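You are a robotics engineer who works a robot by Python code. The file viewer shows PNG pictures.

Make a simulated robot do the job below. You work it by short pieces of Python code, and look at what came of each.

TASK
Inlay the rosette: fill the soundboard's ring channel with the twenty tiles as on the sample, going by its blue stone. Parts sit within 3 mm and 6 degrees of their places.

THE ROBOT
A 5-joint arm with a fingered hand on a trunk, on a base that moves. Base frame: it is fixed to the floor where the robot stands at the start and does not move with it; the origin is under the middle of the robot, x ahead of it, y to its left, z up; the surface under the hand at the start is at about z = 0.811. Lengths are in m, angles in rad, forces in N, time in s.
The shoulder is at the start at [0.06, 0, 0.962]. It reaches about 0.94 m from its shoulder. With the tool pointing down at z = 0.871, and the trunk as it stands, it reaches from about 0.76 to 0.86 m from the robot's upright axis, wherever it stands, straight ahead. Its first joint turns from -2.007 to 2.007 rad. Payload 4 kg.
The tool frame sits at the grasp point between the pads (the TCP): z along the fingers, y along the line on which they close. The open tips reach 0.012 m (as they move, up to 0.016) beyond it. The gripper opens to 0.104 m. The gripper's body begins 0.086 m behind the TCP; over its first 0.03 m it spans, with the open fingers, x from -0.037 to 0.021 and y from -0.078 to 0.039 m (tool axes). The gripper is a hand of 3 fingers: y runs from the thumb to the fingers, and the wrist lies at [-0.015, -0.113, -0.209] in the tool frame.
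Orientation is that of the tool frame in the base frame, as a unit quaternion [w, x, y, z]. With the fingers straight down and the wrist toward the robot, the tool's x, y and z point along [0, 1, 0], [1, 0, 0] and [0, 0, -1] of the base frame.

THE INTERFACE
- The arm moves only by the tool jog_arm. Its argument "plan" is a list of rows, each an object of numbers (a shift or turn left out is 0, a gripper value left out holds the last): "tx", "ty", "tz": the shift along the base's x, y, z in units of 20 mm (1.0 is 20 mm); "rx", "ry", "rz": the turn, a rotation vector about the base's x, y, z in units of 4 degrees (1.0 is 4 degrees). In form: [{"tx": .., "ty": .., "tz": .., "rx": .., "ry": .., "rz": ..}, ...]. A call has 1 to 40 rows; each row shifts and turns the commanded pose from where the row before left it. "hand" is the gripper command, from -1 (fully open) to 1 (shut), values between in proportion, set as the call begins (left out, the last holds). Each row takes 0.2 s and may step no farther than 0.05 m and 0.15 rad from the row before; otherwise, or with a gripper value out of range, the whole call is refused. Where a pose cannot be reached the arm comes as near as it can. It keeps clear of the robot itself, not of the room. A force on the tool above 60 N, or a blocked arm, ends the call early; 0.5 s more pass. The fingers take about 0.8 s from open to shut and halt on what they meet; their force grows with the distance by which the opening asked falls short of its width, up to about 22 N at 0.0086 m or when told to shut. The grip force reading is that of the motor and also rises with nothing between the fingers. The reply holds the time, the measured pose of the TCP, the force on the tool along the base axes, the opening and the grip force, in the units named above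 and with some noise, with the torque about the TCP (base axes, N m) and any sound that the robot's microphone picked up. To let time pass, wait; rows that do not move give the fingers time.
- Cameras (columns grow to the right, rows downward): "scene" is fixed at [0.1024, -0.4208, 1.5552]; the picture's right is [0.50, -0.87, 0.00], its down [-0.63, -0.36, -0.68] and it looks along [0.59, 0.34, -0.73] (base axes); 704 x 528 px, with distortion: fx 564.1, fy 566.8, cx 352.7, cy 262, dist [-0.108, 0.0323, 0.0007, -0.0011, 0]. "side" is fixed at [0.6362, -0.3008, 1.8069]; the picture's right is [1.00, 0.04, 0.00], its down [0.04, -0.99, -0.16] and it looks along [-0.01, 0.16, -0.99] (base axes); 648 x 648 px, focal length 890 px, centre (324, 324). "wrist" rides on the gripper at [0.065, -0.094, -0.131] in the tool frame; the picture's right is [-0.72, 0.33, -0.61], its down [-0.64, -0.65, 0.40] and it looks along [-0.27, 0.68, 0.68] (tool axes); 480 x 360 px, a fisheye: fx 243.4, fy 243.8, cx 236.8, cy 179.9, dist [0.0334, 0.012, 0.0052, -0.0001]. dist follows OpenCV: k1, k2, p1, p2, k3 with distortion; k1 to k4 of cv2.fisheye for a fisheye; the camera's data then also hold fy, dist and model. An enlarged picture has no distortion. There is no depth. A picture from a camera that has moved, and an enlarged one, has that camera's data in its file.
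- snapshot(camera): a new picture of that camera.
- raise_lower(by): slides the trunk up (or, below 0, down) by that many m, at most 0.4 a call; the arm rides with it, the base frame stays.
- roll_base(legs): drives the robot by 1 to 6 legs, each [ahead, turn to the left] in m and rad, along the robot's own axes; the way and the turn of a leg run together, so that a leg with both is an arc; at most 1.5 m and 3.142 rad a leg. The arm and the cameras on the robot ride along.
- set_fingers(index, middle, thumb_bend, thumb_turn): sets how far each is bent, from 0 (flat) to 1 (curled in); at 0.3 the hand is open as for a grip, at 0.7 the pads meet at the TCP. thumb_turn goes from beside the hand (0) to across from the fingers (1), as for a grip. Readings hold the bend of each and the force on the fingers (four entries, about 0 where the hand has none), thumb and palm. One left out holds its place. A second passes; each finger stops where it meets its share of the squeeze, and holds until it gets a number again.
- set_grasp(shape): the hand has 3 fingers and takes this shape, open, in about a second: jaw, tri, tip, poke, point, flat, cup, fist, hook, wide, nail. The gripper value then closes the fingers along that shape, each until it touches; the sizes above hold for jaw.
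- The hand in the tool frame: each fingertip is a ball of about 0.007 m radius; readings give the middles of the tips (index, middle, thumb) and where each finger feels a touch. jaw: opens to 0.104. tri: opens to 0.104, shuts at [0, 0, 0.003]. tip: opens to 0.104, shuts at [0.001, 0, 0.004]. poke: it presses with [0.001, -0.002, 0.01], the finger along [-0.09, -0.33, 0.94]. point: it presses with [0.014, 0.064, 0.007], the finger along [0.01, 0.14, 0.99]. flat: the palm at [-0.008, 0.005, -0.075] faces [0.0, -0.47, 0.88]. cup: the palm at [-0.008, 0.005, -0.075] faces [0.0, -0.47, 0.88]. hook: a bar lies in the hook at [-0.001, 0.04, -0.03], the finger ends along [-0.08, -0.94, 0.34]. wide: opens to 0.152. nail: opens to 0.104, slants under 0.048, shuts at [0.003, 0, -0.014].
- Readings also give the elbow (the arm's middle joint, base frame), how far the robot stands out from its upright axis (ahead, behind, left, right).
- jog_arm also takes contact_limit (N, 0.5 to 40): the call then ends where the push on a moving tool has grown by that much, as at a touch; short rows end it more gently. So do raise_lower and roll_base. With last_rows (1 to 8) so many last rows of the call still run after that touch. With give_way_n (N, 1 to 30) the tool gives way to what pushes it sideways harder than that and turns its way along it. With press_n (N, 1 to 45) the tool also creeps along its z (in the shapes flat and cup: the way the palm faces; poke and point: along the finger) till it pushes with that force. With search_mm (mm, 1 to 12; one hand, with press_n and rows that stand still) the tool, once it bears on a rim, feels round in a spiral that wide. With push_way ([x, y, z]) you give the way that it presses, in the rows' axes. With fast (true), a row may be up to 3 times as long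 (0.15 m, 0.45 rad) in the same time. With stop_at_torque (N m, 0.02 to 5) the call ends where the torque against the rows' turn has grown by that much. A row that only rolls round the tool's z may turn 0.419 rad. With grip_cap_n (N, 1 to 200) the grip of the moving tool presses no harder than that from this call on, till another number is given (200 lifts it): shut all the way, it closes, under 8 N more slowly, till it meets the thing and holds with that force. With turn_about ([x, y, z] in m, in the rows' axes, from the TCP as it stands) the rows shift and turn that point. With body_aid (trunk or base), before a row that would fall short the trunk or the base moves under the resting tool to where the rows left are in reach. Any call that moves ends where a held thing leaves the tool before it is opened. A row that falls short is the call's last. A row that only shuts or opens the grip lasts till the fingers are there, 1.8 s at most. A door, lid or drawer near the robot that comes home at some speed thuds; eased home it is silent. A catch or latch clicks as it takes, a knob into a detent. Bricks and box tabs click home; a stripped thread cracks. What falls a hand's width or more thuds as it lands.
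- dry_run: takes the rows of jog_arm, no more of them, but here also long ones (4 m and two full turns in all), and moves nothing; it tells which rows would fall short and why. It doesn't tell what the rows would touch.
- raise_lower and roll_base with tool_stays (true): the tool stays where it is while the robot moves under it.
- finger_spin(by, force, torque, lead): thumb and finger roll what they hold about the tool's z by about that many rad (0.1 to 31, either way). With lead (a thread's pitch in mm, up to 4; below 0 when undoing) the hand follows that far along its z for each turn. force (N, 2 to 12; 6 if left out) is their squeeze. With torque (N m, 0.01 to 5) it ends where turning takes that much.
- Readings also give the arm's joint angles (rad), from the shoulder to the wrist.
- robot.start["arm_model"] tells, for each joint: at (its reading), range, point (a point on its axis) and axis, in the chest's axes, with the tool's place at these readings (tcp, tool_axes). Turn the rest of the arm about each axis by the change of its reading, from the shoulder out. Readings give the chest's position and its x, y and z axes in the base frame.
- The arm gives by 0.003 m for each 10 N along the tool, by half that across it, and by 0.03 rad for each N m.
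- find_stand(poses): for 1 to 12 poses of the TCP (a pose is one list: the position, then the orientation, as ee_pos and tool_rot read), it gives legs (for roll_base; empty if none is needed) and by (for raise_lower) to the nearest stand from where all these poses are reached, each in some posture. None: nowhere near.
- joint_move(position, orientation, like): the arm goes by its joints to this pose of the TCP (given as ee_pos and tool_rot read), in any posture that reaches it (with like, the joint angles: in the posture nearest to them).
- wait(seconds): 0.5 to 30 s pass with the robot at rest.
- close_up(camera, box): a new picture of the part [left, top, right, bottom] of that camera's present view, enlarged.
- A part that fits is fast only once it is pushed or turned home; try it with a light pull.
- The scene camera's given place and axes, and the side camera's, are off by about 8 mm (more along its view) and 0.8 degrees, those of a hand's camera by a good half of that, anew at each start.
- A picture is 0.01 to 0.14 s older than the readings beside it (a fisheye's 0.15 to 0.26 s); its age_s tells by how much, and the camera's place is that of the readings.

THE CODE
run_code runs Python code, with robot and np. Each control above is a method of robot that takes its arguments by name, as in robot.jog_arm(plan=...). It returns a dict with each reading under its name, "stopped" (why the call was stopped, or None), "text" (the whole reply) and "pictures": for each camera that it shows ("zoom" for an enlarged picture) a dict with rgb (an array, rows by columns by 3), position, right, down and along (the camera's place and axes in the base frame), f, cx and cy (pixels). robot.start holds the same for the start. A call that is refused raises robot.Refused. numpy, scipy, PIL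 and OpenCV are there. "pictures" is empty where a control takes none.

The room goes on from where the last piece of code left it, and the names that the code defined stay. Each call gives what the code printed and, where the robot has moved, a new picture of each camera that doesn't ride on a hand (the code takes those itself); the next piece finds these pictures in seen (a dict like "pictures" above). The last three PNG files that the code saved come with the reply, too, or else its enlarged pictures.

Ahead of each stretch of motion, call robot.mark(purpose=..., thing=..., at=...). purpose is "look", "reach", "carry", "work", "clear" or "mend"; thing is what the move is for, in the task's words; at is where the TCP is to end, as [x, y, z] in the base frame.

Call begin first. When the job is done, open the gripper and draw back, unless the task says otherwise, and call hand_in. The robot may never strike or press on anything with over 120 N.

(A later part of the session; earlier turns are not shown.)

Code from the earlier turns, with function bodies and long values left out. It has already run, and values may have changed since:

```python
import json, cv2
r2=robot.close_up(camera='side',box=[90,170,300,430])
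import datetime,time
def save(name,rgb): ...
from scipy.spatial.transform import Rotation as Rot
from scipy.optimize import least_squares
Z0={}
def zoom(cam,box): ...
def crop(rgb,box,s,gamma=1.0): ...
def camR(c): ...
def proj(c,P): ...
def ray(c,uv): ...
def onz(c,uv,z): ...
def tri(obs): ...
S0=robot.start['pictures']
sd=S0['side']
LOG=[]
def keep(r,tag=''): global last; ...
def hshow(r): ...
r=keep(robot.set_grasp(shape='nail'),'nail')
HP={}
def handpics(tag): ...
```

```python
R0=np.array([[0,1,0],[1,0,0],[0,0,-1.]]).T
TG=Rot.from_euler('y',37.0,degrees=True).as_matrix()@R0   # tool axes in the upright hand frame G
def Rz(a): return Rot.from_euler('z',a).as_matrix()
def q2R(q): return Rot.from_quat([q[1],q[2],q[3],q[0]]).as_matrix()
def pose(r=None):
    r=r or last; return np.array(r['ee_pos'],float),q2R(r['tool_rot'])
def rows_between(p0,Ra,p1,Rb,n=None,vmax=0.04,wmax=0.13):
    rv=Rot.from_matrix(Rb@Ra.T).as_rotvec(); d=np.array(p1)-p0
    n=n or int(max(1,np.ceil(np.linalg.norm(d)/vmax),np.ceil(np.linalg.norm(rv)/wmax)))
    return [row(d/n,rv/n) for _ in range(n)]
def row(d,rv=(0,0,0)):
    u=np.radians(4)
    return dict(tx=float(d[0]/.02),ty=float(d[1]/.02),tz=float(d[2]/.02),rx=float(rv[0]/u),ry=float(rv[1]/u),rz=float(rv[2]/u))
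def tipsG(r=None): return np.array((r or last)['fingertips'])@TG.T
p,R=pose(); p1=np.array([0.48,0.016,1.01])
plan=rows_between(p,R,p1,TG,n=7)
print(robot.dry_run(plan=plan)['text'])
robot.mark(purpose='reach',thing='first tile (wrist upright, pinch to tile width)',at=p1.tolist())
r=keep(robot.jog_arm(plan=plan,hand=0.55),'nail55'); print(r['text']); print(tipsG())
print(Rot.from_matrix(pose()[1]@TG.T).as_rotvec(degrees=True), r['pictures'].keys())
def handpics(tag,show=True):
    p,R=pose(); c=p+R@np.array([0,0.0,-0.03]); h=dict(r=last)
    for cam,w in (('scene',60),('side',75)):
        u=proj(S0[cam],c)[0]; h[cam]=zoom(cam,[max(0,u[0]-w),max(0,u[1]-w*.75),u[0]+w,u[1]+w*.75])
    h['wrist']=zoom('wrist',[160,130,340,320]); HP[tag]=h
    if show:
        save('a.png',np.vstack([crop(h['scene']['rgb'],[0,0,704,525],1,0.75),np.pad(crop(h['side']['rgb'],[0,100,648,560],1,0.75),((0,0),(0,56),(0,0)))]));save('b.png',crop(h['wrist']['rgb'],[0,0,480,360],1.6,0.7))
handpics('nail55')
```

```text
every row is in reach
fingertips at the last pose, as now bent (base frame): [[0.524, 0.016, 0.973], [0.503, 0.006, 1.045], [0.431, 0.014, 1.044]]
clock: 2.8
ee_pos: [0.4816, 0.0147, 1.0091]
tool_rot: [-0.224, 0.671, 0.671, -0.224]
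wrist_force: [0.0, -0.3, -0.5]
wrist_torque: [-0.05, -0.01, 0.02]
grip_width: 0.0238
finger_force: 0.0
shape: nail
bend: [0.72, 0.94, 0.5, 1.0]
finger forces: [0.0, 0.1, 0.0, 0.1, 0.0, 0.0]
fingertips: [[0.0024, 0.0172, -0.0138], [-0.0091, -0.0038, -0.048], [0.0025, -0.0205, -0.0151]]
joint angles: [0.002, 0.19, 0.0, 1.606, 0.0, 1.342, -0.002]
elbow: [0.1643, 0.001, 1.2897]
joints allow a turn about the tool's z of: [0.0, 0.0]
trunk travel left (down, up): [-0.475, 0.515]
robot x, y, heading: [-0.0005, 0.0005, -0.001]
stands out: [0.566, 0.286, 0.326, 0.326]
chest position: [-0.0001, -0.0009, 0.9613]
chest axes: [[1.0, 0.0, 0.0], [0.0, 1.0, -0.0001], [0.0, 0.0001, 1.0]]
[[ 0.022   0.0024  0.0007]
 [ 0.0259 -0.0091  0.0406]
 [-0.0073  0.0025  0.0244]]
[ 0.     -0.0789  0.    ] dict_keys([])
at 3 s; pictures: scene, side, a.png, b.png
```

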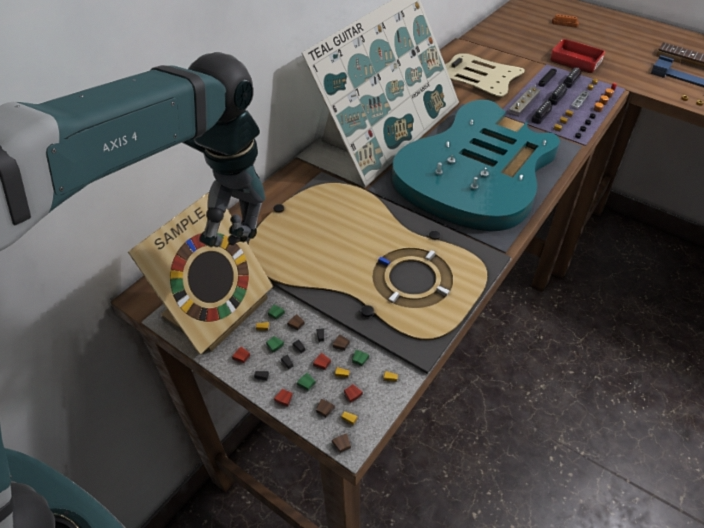

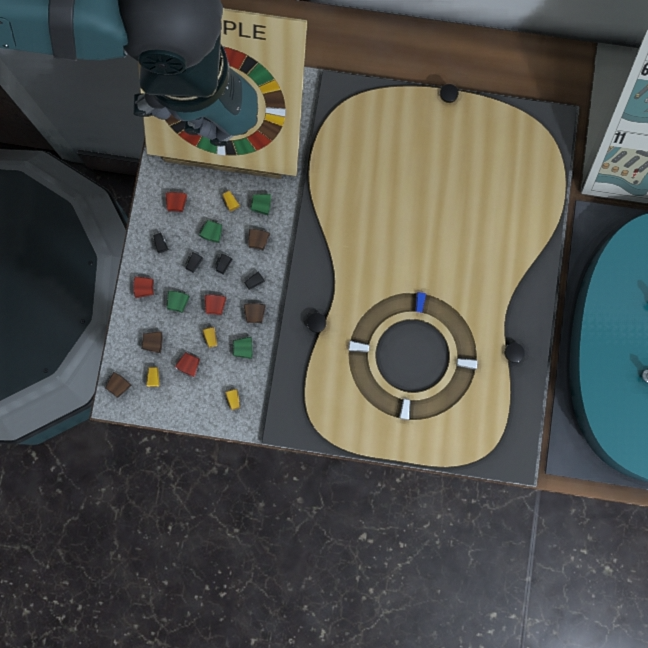

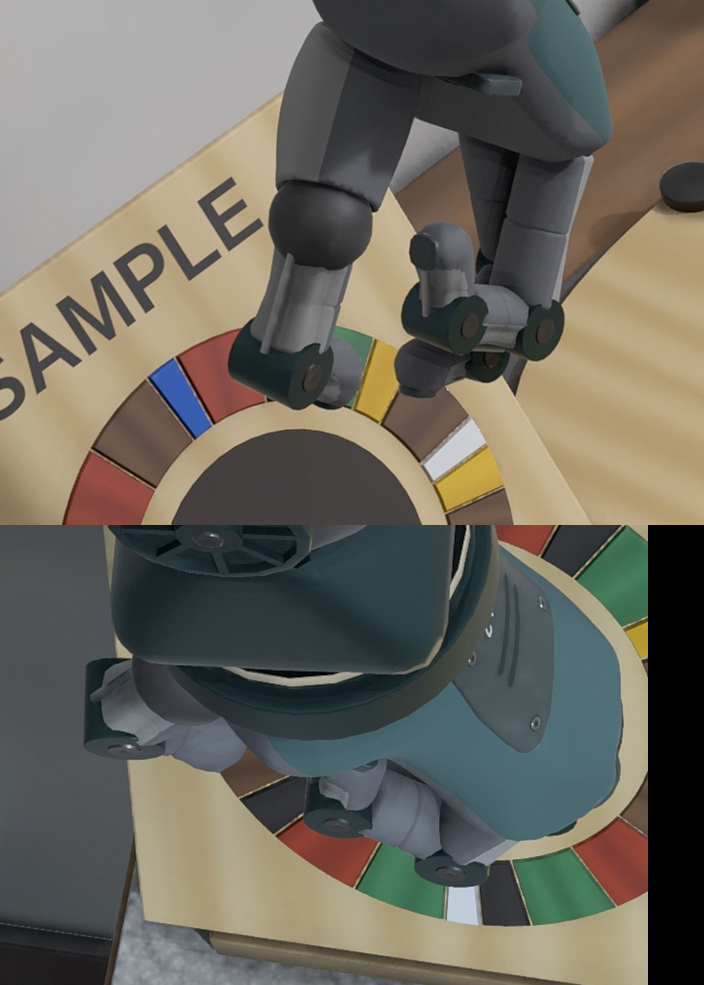

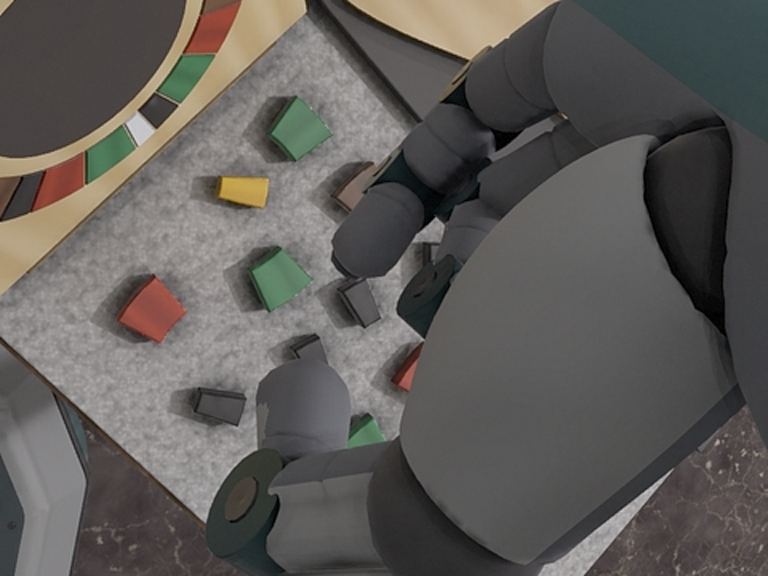

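```python
h=HP['nail55']; p,R=pose(h['r']); T=p+np.array(h['r']['fingertips'])@R.T
for cam in ('scene','side','wrist'): print(cam,proj(h[cam],T))
save('a.png',crop(h['scene']['rgb'],[220,200,600,430],3,0.6))
save('b.png',crop(h['wrist']['rgb'],[130,0,400,360],3,0.6))
```

```text
scene [[375.3543 322.3646]
 [395.8777 205.8844]
 [277.5035 324.8019]]
side [[361.1293 357.5194]
 [348.61   336.6599]
 [207.3516 308.5436]]
wrist [[231.0177 154.3432]
 [323.8085 191.2747]
 [194.3383 248.008 ]]
at 3 s; pictures: a.png, b.png
```

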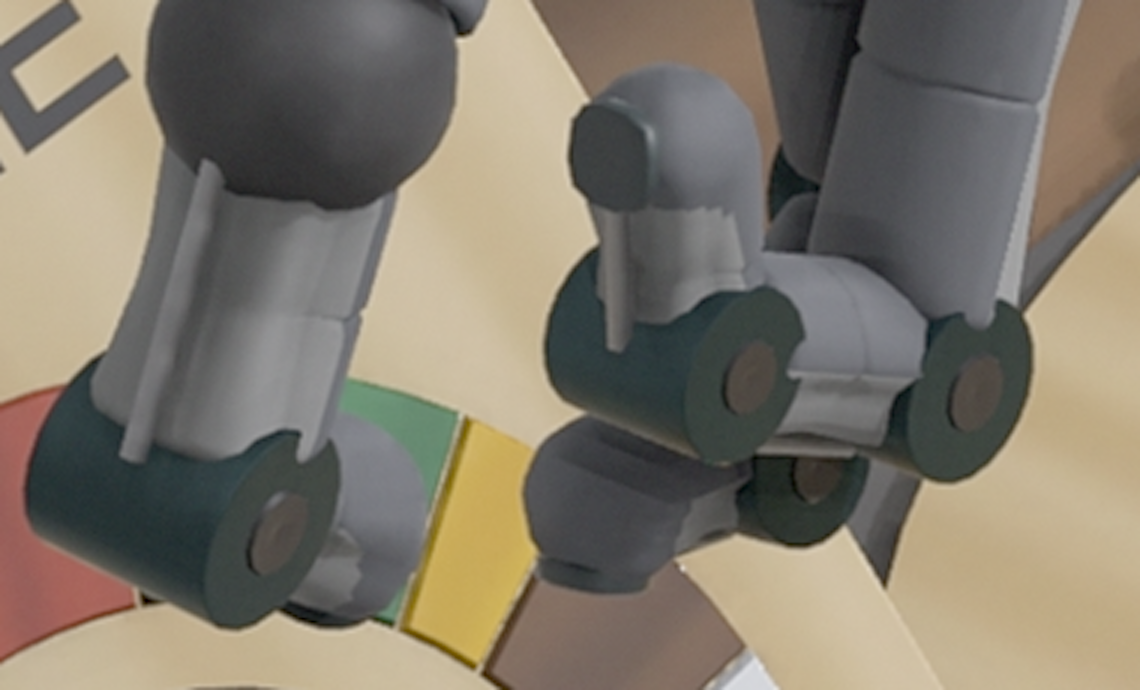

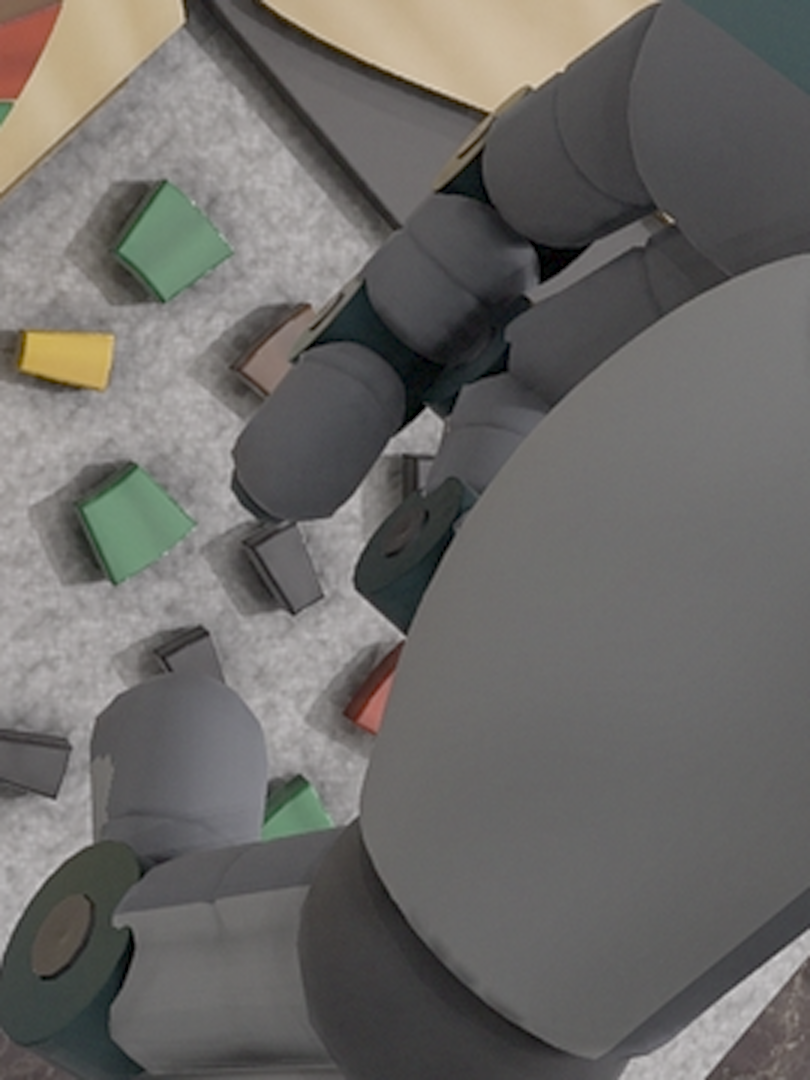

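```python
RG=R@TG.T
def onplane(c,uv,p0,n):
    d=ray(c,uv)[0]; t=(p0-c['position'])@n/(d@n); return c['position']+t*d
off=np.array([45.6,44.3])
for name,uv,s in [('idx tip',(421,366.7),.0024),('idx DIP',(491.7,357.3),.004-.008),('idx DIP',(491.7,357.3),.005-.007),('mid PIP',(545,330.7),-.014-.009),('mid DIP',(470,326),-.011-.008),('mid tip',(441,250),-.009),('th IP',(312.7,378),.0025-.009),('th MCP',(321,222),.0025)]:
    P=onplane(h['scene'],np.array(uv)-off,p+RG@[0,s,0],RG[:,1]); print(name,(P-p)@RG*1000)
# wrist camera: discs on the +s side
offw=np.array([130+305/3,450/3])-proj(h['wrist'],T)[0]; print(offw)
for name,uv,s in [('idx DIP',(130+325/3,312/3),.004+.008),('idx PIP',(130+475/3,138/3),.007+.009),('mid DIP',(130+405/3,535/3),-.011+.008),('th IP',(130+62/3,935/3),.0025+.009)]:
    P=onplane(h['wrist'],np.array(uv)-offw,p+RG@[0,s,0],RG[:,1]); print(name,(P-p)@RG*1000)
for name,uvs in [('mid DIP',[(470,326)]),]:
    pass
```

```text
idx tip [22.0533  2.4     0.6482]
idx DIP [39.404  -4.     -7.5873]
idx DIP [ 41.3407  -2.     -10.156 ]
mid PIP [ 39.9715 -23.       9.8852]
mid DIP [ 20.1494 -19.      25.7486]
mid tip [25.8128 -9.     40.6649]
th IP [-18.466   -6.5     35.3146]
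th MCP [ 2.908   2.5    61.8028]
[ 0.649  -4.3432]
idx DIP [33.9003 12.      4.9556]
idx PIP [53.9608 16.     19.1413]
mid DIP [19.5511 -3.     22.1113]
th IP [-23.544   11.5     48.8653]
at 3 s; pictures: none, as the robot has not moved
```

```python
robot.mark(purpose='reach',thing='first tile (shape a level pinch)',at=list(map(float,last['ee_pos'])))
r=keep(robot.set_fingers(index=0.73,middle=1.0,thumb_bend=0.7,thumb_turn=0.6),'sf1'); hshow(r); print(tipsG()*1000)
handpics('sf1')
```

```text
stopped None bend [0.74, 1.0, 0.44, 0.99] w 0.0 F [0.0, 0.1, 0.1, 0.0, 0.2, 0.0]
[[ 0.0067  0.0028 -0.0062]
 [-0.0102 -0.0068 -0.0583]
 [ 0.014  -0.0065 -0.0008]]
[[  5.9674   6.7      3.2665]
 [ 29.6551 -10.2     50.6528]
 [ -4.7097  14.       4.5507]]
at 4 s; pictures: scene, side, a.png, b.png
```

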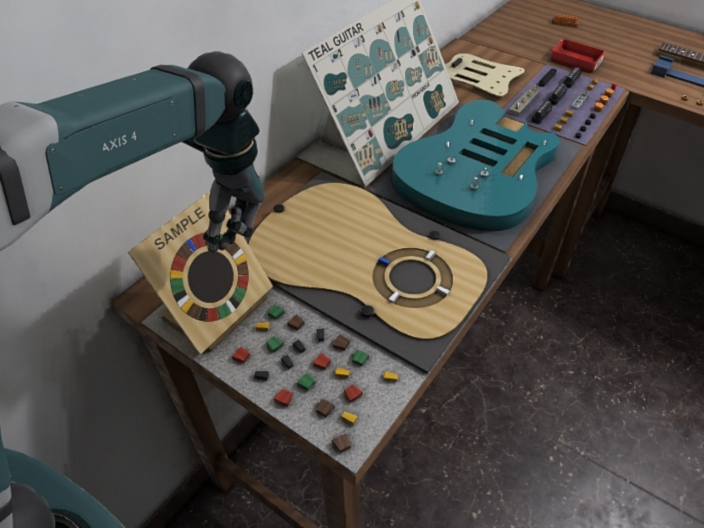

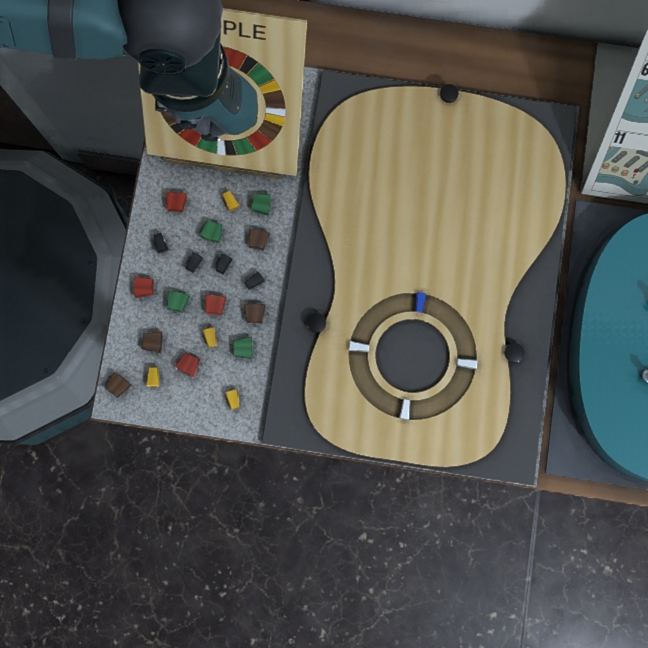

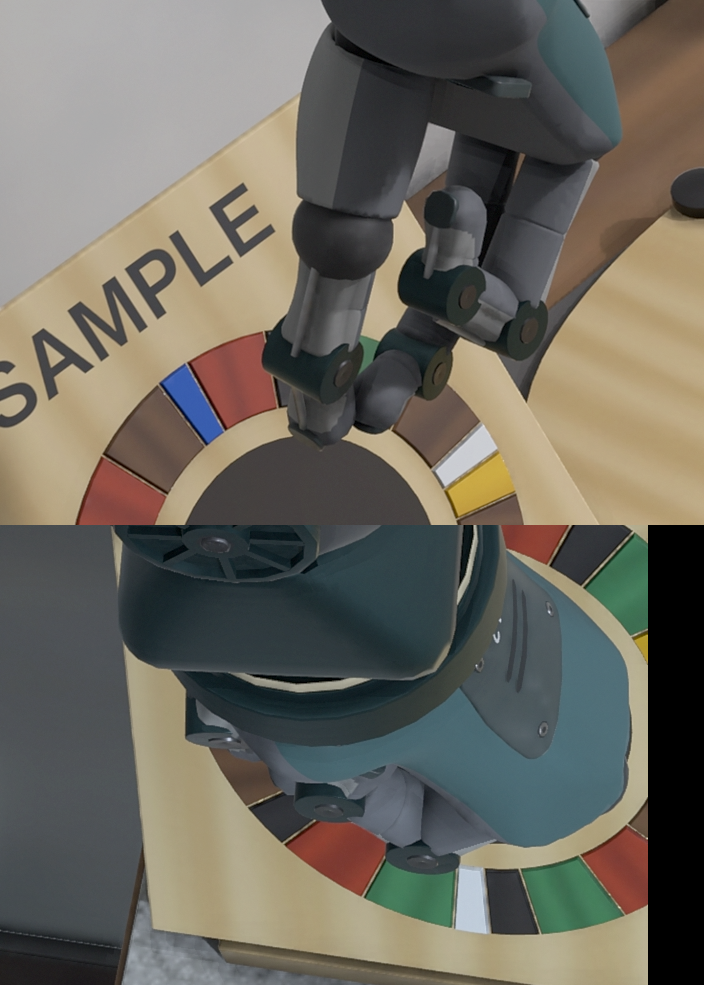

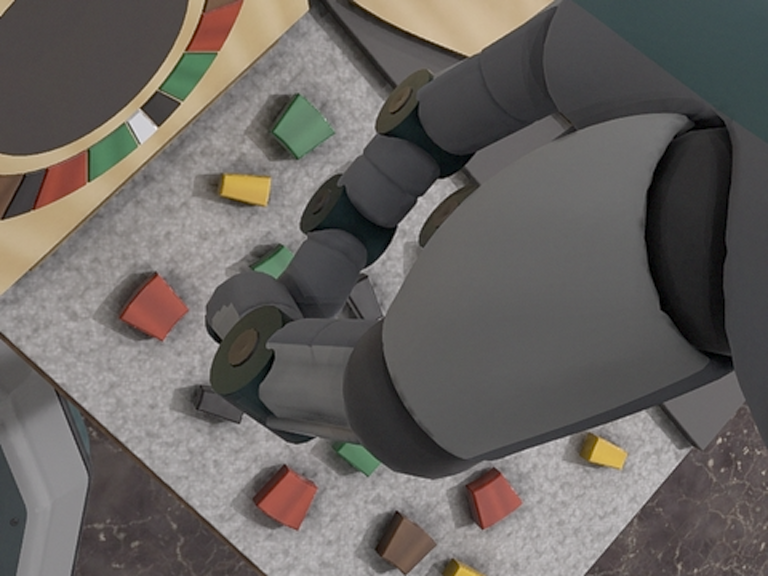

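```python
print(last['text'])
r=robot.snapshot(camera='wrist'); print(r['text'], r.keys())
print(robot.dry_run(plan=[row([0,0,0])])['text'])
save('a.png',crop(r['pictures']['wrist']['rgb'],[0,0,480,360],2,0.7))
```

```text
clock: 4.1
ee_pos: [0.4803, 0.0155, 1.0115]
tool_rot: [-0.223, 0.671, 0.671, -0.223]
wrist_force: [-0.1, 0.0, 0.2]
mean force: [-0.17, 0.06, -0.11]
wrist_torque: [0.03, 0.02, -0.01]
grip_width: 0.0
finger_force: 0.0
shape: fingers
bend: [0.74, 1.0, 0.44, 0.99]
finger forces: [0.0, 0.1, 0.1, 0.0, 0.2, 0.0]
fingertips: [[0.0067, 0.0028, -0.0062], [-0.0102, -0.0068, -0.0583], [0.014, -0.0065, -0.0008]]
joint angles: [0.0, 0.19, 0.0, 1.604, 0.0, 1.346, -0.002]
elbow: [0.1643, 0.001, 1.2897]
trunk travel left (down, up): [-0.475, 0.515]
robot x, y, heading: [-0.0005, 0.0005, -0.001]
stands out: [0.566, 0.286, 0.326, 0.326]
chest position: [-0.0001, -0.0009, 0.9613]
chest axes: [[1.0, 0.0, 0.0], [0.0, 1.0, -0.0001], [0.0, 0.0001, 1.0]]
taken dict_keys(['stopped', 'text', 'taken', 'pictures'])
every row is in reach
fingertips at the last pose, as now bent (base frame): [[0.486, 0.021, 1.013], [0.509, 0.005, 1.06], [0.476, 0.029, 1.014]]
at 4 s; pictures: scene, side, a.png
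```

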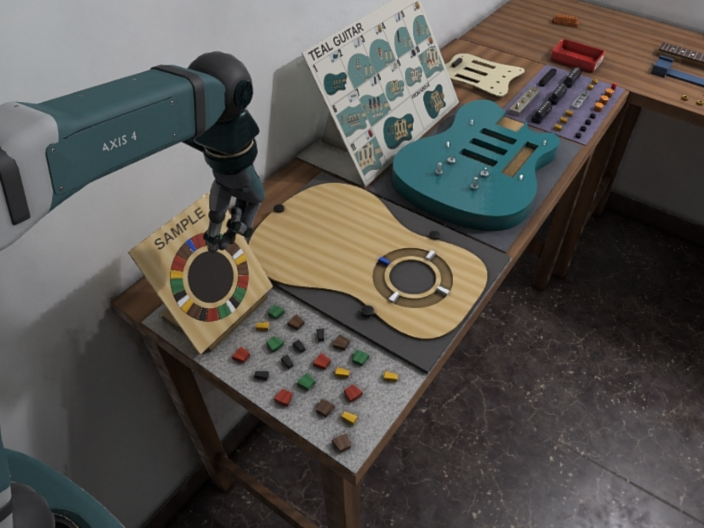

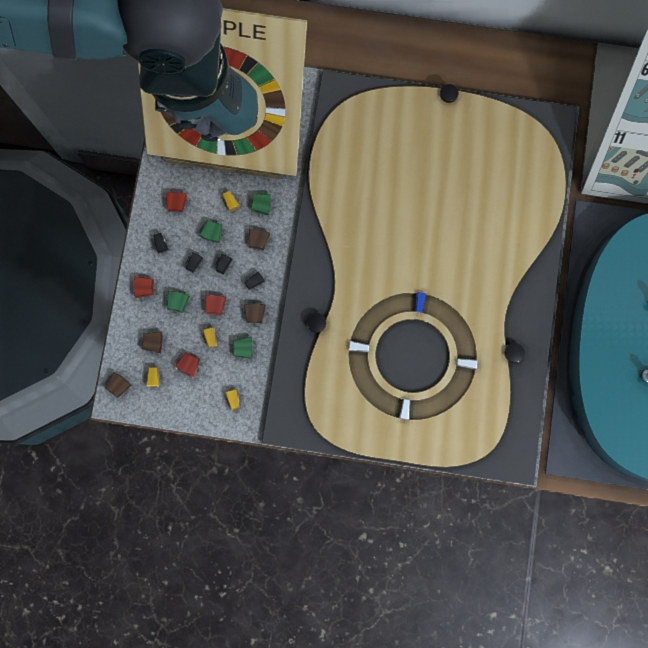

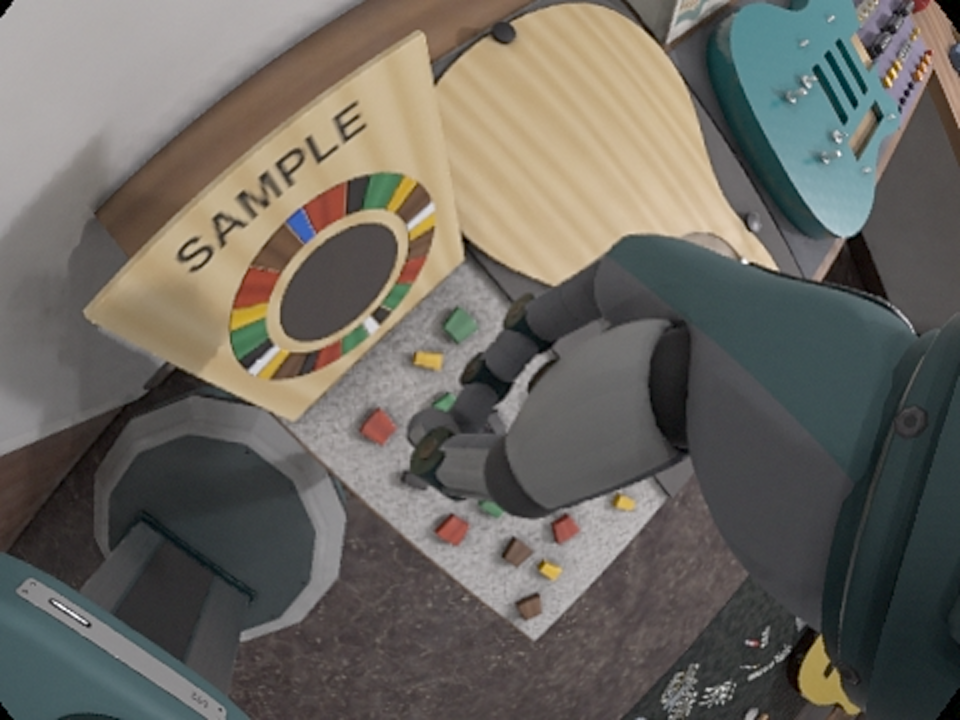

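```python
def grid(img,box,s,gamma=0.7,step=20):
    c=crop(img,box,s,gamma).copy()
    for x in range((box[0]//step+1)*step,box[2],step):
        X=int((x-box[0]+.5)*s); cv2.line(c,(X,0),(X,8),(255,255,0),1); cv2.putText(c,str(x),(X-12,22),0,0.38,(255,255,0),1)
    for y in range((box[1]//step+1)*step,box[3],step):
        Y=int((y-box[1]+.5)*s); cv2.line(c,(0,Y),(8,Y),(255,255,0),1); cv2.putText(c,str(y),(10,Y+4),0,0.38,(255,255,0),1)
    return c
h=HP['sf1']
h['wrist2']=zoom('wrist',[190,135,300,260])
h['scene2']=zoom('scene',[190,190,270,260])
save('a.png',crop(h['scene2']['rgb'],[0,0,704,525],1.5,0.6))
save('b.png',crop(h['wrist2']['rgb'],[0,0,480,360],2.5,0.55))
p,R=pose(h['r']); T=p+np.array(h['r']['fingertips'])@R.T
print(proj(h['scene2'],T)*1.5,proj(h['wrist2'],T)*2.5)
```

```text
[[337.7463 515.5612]
 [504.5141 157.7099]
 [232.4024 540.518 ]] [[ 461.5554  756.1411]
 [1156.926   784.2575]
 [ 299.1838  815.3432]]
at 4 s; pictures: a.png, b.png
```

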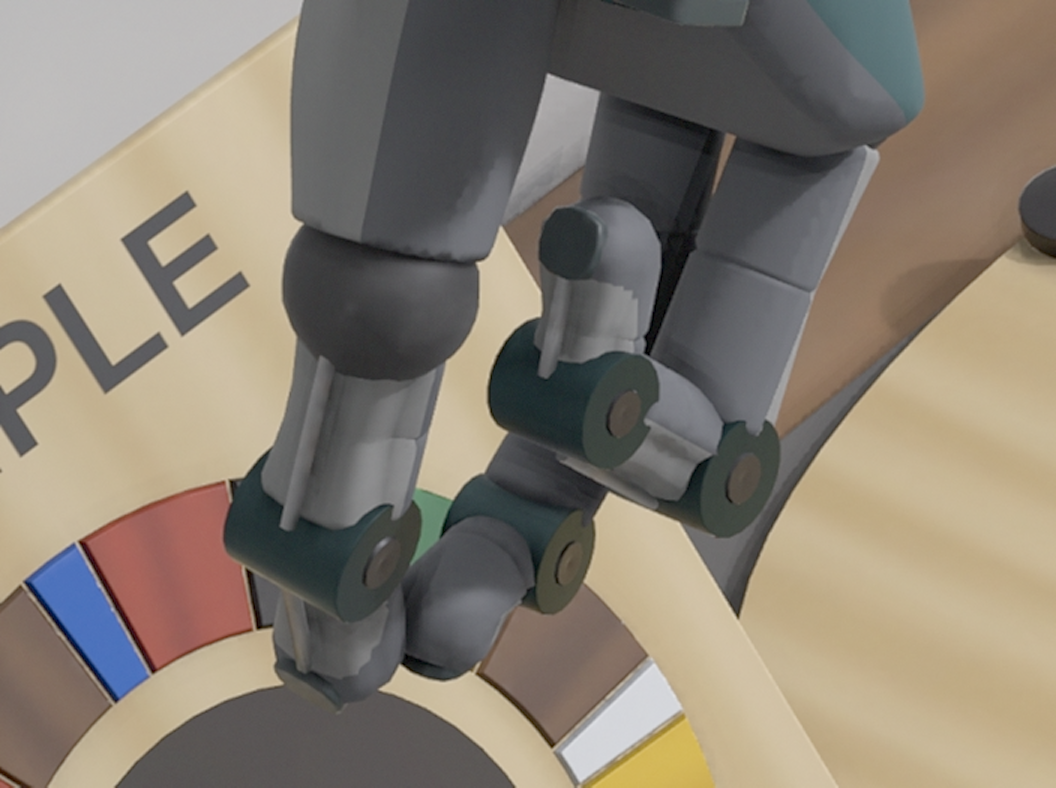

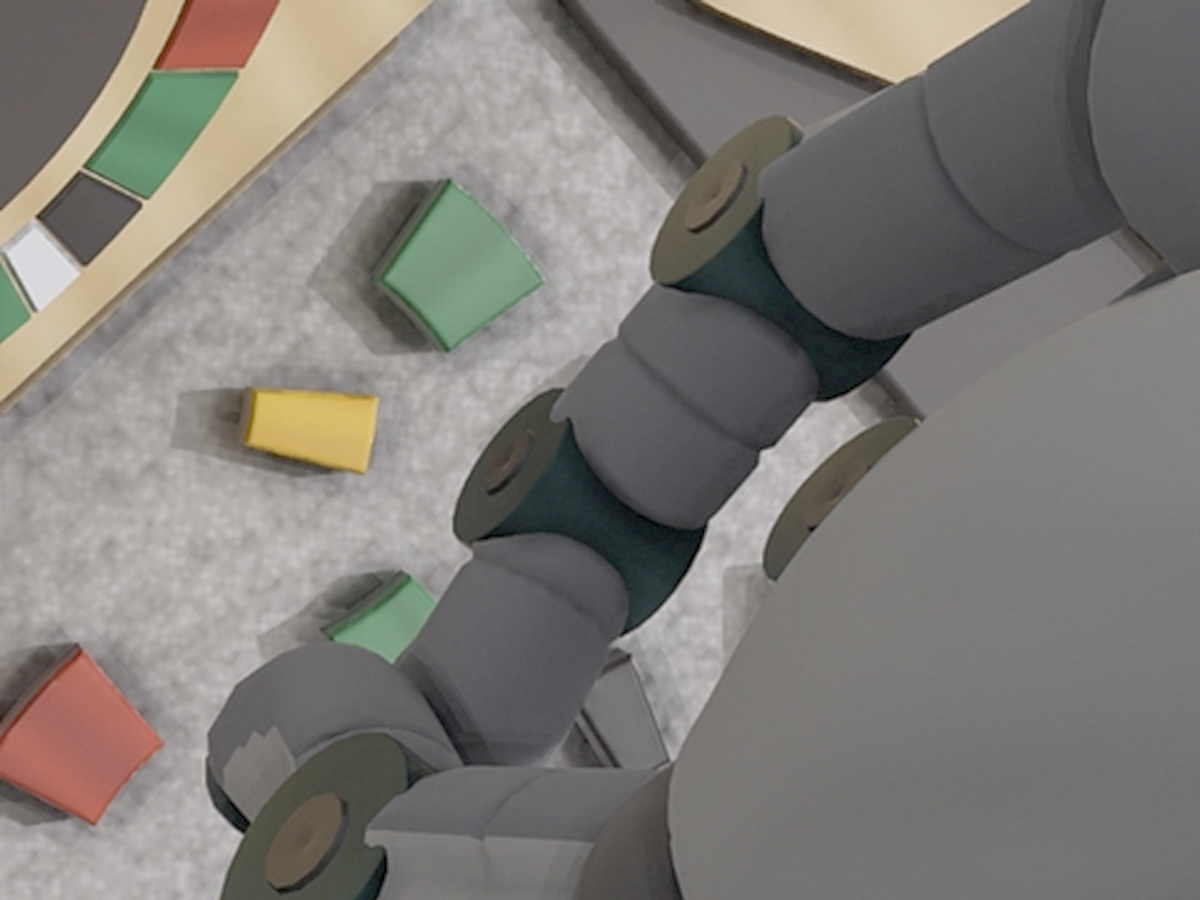

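```python
from scipy.ndimage import map_coordinates, gaussian_filter
# tiles: colour, pixel in the first side zoom (2.49x), outward direction (deg, picture)
zs=r2['pictures']['zoom']
TL=[('red',277,78,90),('red',196,292,180),('red',374,335,88),('red',306,484,248),
('green',489,85,-5),('green',364,153,258),('green',281,328,82),('green',444,443,0),
('brown',484,173,85),('brown',473,356,90),('brown',217,429,-3),('brown',133,535,-45),
('yellow',414,78,-65),('yellow',363,417,103),('yellow',220,515,-90),('yellow',419,571,103),
('black',238,182,-70),('black',322,230,60),('black',396,234,68),('black',472,275,30)]
COL=[t[0] for t in TL]; WIDE=[c in('red','green','brown') for c in COL]
TP=np.array([[*onz(zs,(t[1],t[2]),0.821)[0][:2],np.radians(t[3]+2.4)] for t in TL])
DIM=dict(r1=0.0498,r2=0.070,pw=np.radians(9.6),pn=np.radians(5.0),g=0.0,h=0.012,hc=0.003); RM=0.06
def outline(phi,D=None,n=6,lo=0.12):
    D=D or DIM; r1,r2,g=D['r1'],D['r2'],D['g']; t=np.linspace(lo,1-lo,n); P=[];N=[]
    for r,sg in((r2,1),(r1,-1)):
        a=(2*t-1)*(phi-g/r); P.append(np.c_[r*np.cos(a)-RM,r*np.sin(a)]); N.append(sg*np.c_[np.cos(a),np.sin(a)])
    for sg in(1,-1):
        rr=r1+(r2-r1)*t; nn=np.array([-np.sin(phi),sg*np.cos(phi)])
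        P.append(np.c_[rr*np.cos(phi)-RM,sg*rr*np.sin(phi)]-g*nn); N.append(np.tile(nn,(n,1)))
    return np.vstack(P),np.vstack(N)
def tile_pts(pz,wide,z0,D=None,n=6):
    D=D or DIM; P,N=outline(D['pw'] if wide else D['pn'],D,n); Q=Rz(pz[2])[:2,:2]
    P=P@Q.T+pz[:2]; N=N@Q.T
    return np.c_[P,np.full(len(P),z0+D['h'])],np.c_[N,np.zeros(len(N))]
def sil(c,pz,wide,z0,D=None,front=None,n=6):
    D=D or DIM; P,N=tile_pts(pz,wide,z0,D,n)
    if front is None: front=((c['position']-P)*N).sum(1)>0
    P[front,2]=z0+D['hc']
    return P,N,front
def imnormals(c,P,N):
    Tn=np.cross([0,0,1.],N); u=proj(c,P); t=proj(c,P+1e-4*Tn)-u; t/=np.linalg.norm(t,axis=1)[:,None]
    n=np.c_[t[:,1],-t[:,0]]; o=proj(c,P+1e-4*N)-u; n*=np.sign((n*o).sum(1))[:,None]
    return u,n
def prep(c):
    if 'fl' not in c: c['fl']=gaussian_filter(np.sqrt(c['rgb'].astype(np.float32)/255),(0.7,0.7,0))
    return c['fl']
def profiles(c,u,n,k,st=0.5):
    im=prep(c); s=np.arange(-k,k+1e-6,st); t=np.c_[-n[:,1],n[:,0]]; out=0
    for o in(-1.5,0,1.5):
        q=u[:,None]+s[None,:,None]*n[:,None]+o*t[:,None]
        out=out+np.stack([map_coordinates(im[...,j],[q[...,1],q[...,0]],order=1,mode='nearest') for j in range(3)],-1)/3
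    H,W=im.shape[:2]; ok=(u[:,0]>k+2)&(u[:,0]<W-k-3)&(u[:,1]>k+2)&(u[:,1]<H-k-3)
    return s,out,ok
def feat(pr,col):
    R_,G_,B_=pr[...,0],pr[...,1],pr[...,2]; m=pr.mean(-1)+0.05
    return {'red':(R_-G_)/m,'green':(G_-R_)/m,'yellow':(R_-B_)/m,'brown':2*(R_-B_)/m,'black':-2*m}[col]
def edges(c,u,n,col,k):
    s,pr,ok=profiles(c,u,n,k); f=feat(pr,col); g=-(f[:,4:]-f[:,:-4]); ss=s[2:-2]
    i=np.clip(g.argmax(1),1,len(ss)-2); a=np.arange(len(u)); y0,y1,y2=g[a,i-1],g[a,i],g[a,i+1]
    d=ss[i]+0.5*np.clip(0.5*(y0-y2)/np.minimum(y0-2*y1+y2,-1e-9),-1,1)
    return d,ok&(y1>0.06)&(abs(d)<k-1.5)
def draw(c,items,s=1.0,gamma=0.8):
    im=crop(c['rgb'],[0,0,c['rgb'].shape[1],c['rgb'].shape[0]],s,gamma).copy()
    for P,colr in items:
        for u in proj(c,P):
            if abs(u).max()<5000: cv2.circle(im,(int(round((u[0]+.5)*s*4-2)),int(round((u[1]+.5)*s*4-2))),5,colr,-1,cv2.LINE_AA,2)
    return im
def corr(c,x):
    # x: rotation about the camera's own axes (3), shift along its own axes (3)
    d=dict(c); Rc=camR(c); Rn=Rc@Rot.from_rotvec(x[:3]).as_matrix()
    d['position']=np.array(c['position'])+Rc@x[3:6]; d['right'],d['down'],d['along']=Rn.T
    return d
# rough start from hand-picked centres (tile index, pixel)
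man=[('scene',Z0['scene0'],4,(342,97)),('scene',Z0['scene0'],0,(131,354)),('scene',Z0['scene0'],8,(459,159)),('scene',Z0['scene1'],15,(572,366)),('scene',Z0['scene1'],3,(350,464)),('scene',S0['scene'],11,(342,442)),
('wrist',Z0['w_tiles'],4,(211,112)),('wrist',Z0['w_tiles'],0,(94,289)),('wrist',Z0['w_tiles'],15,(452,298)),('wrist',Z0['w_tiles'],2,(320,276)),
('wrist',HP['sf1']['wrist'],4,(189,78)),('wrist',HP['sf1']['wrist'],0,(96,191)),('wrist',HP['sf1']['wrist'],15,(378,282)),('wrist',HP['sf1']['wrist'],1,(179,311)),('wrist',HP['sf1']['wrist'],10,(253,339))]
man+=[('side',zs,i,(t[1],t[2])) for i,t in enumerate(TL)]
def tipw(r,i): p,R=pose(r); return p+R@np.array(r['fingertips'][i])
rs=robot.start
TIPS=[('scene',Z0['hand_scene'],tipw(rs,0),(464,326)),('scene',Z0['hand_scene'],tipw(rs,1),(524,349)),('scene',Z0['thumb_scene'],tipw(rs,2),(296,404)),
('side',Z0['hand_side'],tipw(rs,1),(478,551)),('side',Z0['thumb_side'],tipw(rs,2),(307,382)),
('wrist',Z0['w_f'],tipw(rs,0),(104,315)),
('scene',HP['sf1']['scene2'],tipw(HP['sf1']['r'],0),(455/1.5,625/1.5)),('scene',HP['sf1']['scene2'],tipw(HP['sf1']['r'],1),(608/1.5,250/1.5)),('scene',HP['sf1']['scene2'],tipw(HP['sf1']['r'],2),(342/1.5,640/1.5)),
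('wrist',HP['sf1']['wrist2'],tipw(HP['sf1']['r'],2),(335/2.5,765/2.5))]
CI={'side':0,'scene':1,'wrist':2}
SIG=np.array([[.008]*3+[.005,.005,.009]]*2+[[.005]*3+[.003,.003,.005]])
def res0(x):
    X=x[:18].reshape(3,6); T=x[18:58].reshape(20,2); z=x[58]; o=[]
    for cam,c,i,u in man: o+=list((proj(corr(c,X[CI[cam]]),[*T[i],z+0.008])[0]-u)/c['f']*(0.4 if cam=='wrist' else 1)/0.0007)
    for cam,c,P,u in TIPS: o+=list((proj(corr(c,X[CI[cam]]),P)[0]-u)/c['f']*(0.16 if cam=='wrist' else .75)/0.001)
    return np.r_[o,(X/SIG).ravel(),(z-0.812)/0.003]
s=least_squares(res0,np.r_[np.zeros(18),TP[:,:2].ravel(),0.812],x_scale=0.01)
CX=s.x[:18].reshape(3,6); TP[:,:2]=s.x[18:58].reshape(20,2); ZF=s.x[58]
print(CX,ZF); print(s.fun[:30].round(1),s.fun[70:90].round(1))
def cc(cam,c): prep(c); return corr(c,CX[CI[cam]])
ims=[]
for cam,k in(('side','side3'),('scene','scene0')):
    c=cc(cam,Z0[k]); ims.append(draw(c,[(sil(c,TP[i],WIDE[i],ZF)[0],(0,255,255)) for i in range(20)]))
save('a.png',ims[0]);save('b.png',ims[1])
```

```text
[[ 0.0055 -0.0058 -0.      0.0018  0.0021  0.0043]
 [ 0.0088 -0.0078  0.0145 -0.0074 -0.0026  0.0005]
 [-0.0026  0.0026 -0.0006 -0.0023  0.0029  0.001 ]] 0.8049551722305818
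[-0.2  0.7 -0.  -0.3  0.9 -0.7  0.2 -0.2 -0.8 -0.1 -0.   0.4 -0.  -1.   0.   0.5 -0.3  0.2  0.5 -0.1 -0.2  0.7  0.1 -0.4 -0.1 -0.   0.4 -0.4  0.1  0.5] [ 0.2  0.3  0.7 -0.  -0.3  0.4  0.9  0.7 -0.3 -0.  -0.4 -0.2 -1.  -1.3  0.3  0.7 -0.   0.1 -0.8  0.4]
at 4 s; pictures: a.png, b.png
```

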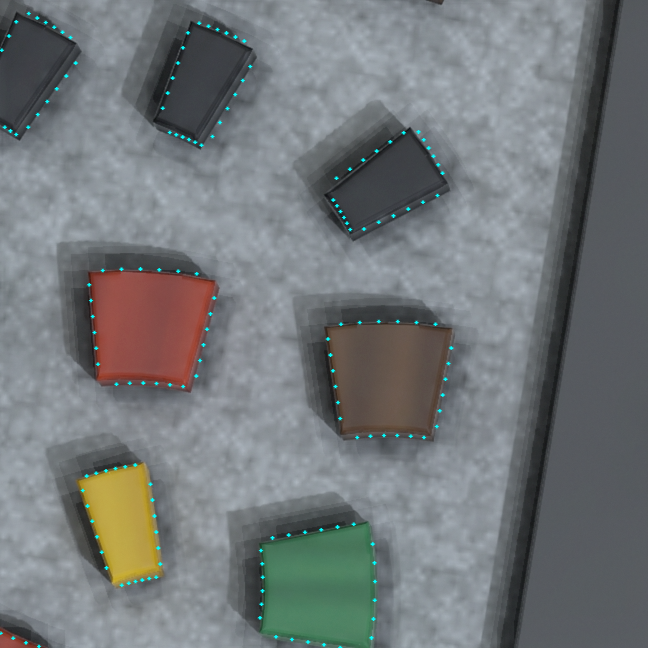

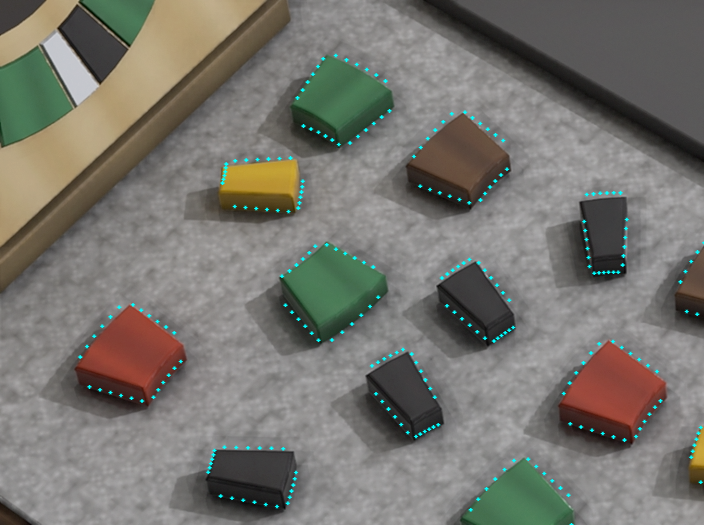

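```python
VIEWS=[('side',Z0['side%d'%i]) for i in range(6)]+[('scene',Z0['scene%d'%i]) for i in range(3)]+[('wrist',Z0['w_tiles']),('wrist',HP['sf1']['wrist']),('wrist',HP['sf1']['wrist2'])]
DK=['r1','r2','pw','pn','h','hc']
def collect(views,k,idx=range(20)):
    obs=[]
    for cam,c0 in views:
        c=cc(cam,c0)
        for i in idx:
            P,N,fr=sil(c,TP[i],WIDE[i],ZF); 
            if ((P[0]-c['position'])@c['along'])<0.02: continue
            u,n=imnormals(c,P,N); d,ok=edges(c,u,n,COL[i],k if cam!='wrist' else k*0.7)
            if ok.sum()>=14: obs.append((cam,c0,i,fr,u+d[:,None]*n,n,ok))
    return obs
def bundle(obs):
    global CX,TP,ZF,DIM
    def res(x):
        X=x[:18].reshape(3,6); T=x[18:78].reshape(20,3); z=x[78]; D=dict(DIM); D.update(zip(DK,x[79:])); o=[]; cache={}
        for cam,c0,i,fr,e,n,ok in obs:
            if id(c0) not in cache: cache[id(c0)]=corr(c0,X[CI[cam]])
            c=cache[id(c0)]; P,_,_=sil(c,T[i],WIDE[i],z,D,fr); o.append((((proj(c,P)-e)*n).sum(1)/1.0)[ok])
        for cam,c,P,u in TIPS: o.append((proj(corr(c,X[CI[cam]]),P)[0]-u)/c['f']*(0.16 if cam=='wrist' else .75)/0.001)
        return np.concatenate(o+[(X/SIG).ravel(),[(z-0.81)/0.005,(D['hc']-0.003)/0.001,((D['r1']+D['r2'])/2-RM)/0.0002]])
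    s=least_squares(res,np.r_[CX.ravel(),TP.ravel(),ZF,[DIM[k] for k in DK]],x_scale=0.01,loss='soft_l1',max_nfev=12)
    x=s.x; CX=x[:18].reshape(3,6); TP=x[18:78].reshape(20,3); ZF=x[78]; DIM.update(zip(DK,x[79:])); print(len(obs),np.median(abs(s.fun)),ZF,{k:round(v,5) for k,v in DIM.items()})
t0=time.time()
for k in(12,6): bundle(collect(VIEWS,k))
print(CX,time.time()-t0)
ims=[]
for cam,c0 in(('scene',Z0['scene0']),('wrist',HP['sf1']['wrist'])):
    c=cc(cam,c0); ims.append(draw(c,[(sil(c,TP[i],WIDE[i],ZF)[0],(0,255,255)) for i in range(20)],1.5))
save('a.png',ims[0]);save('b.png',ims[1])
```

```text
93 0.7975245517289172 0.8039416257919348 {'r1': np.float64(0.04961), 'r2': np.float64(0.06981), 'pw': np.float64(0.16488), 'pn': np.float64(0.08806), 'g': 0.0, 'h': np.float64(0.01098), 'hc': np.float64(0.00279)}
91 0.5292089772116007 0.8005355005840712 {'r1': np.float64(0.04944), 'r2': np.float64(0.06975), 'pw': np.float64(0.16695), 'pn': np.float64(0.08947), 'g': 0.0, 'h': np.float64(0.01131), 'hc': np.float64(0.00282)}
[[ 0.0011 -0.0001  0.0018 -0.0021  0.0016 -0.0061]
 [ 0.0131  0.0027  0.014  -0.0136  0.0025 -0.0114]
 [-0.003   0.0021  0.0001 -0.002   0.0016 -0.0006]] 42.951868772506714
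at 4 s; pictures: a.png, b.png
```

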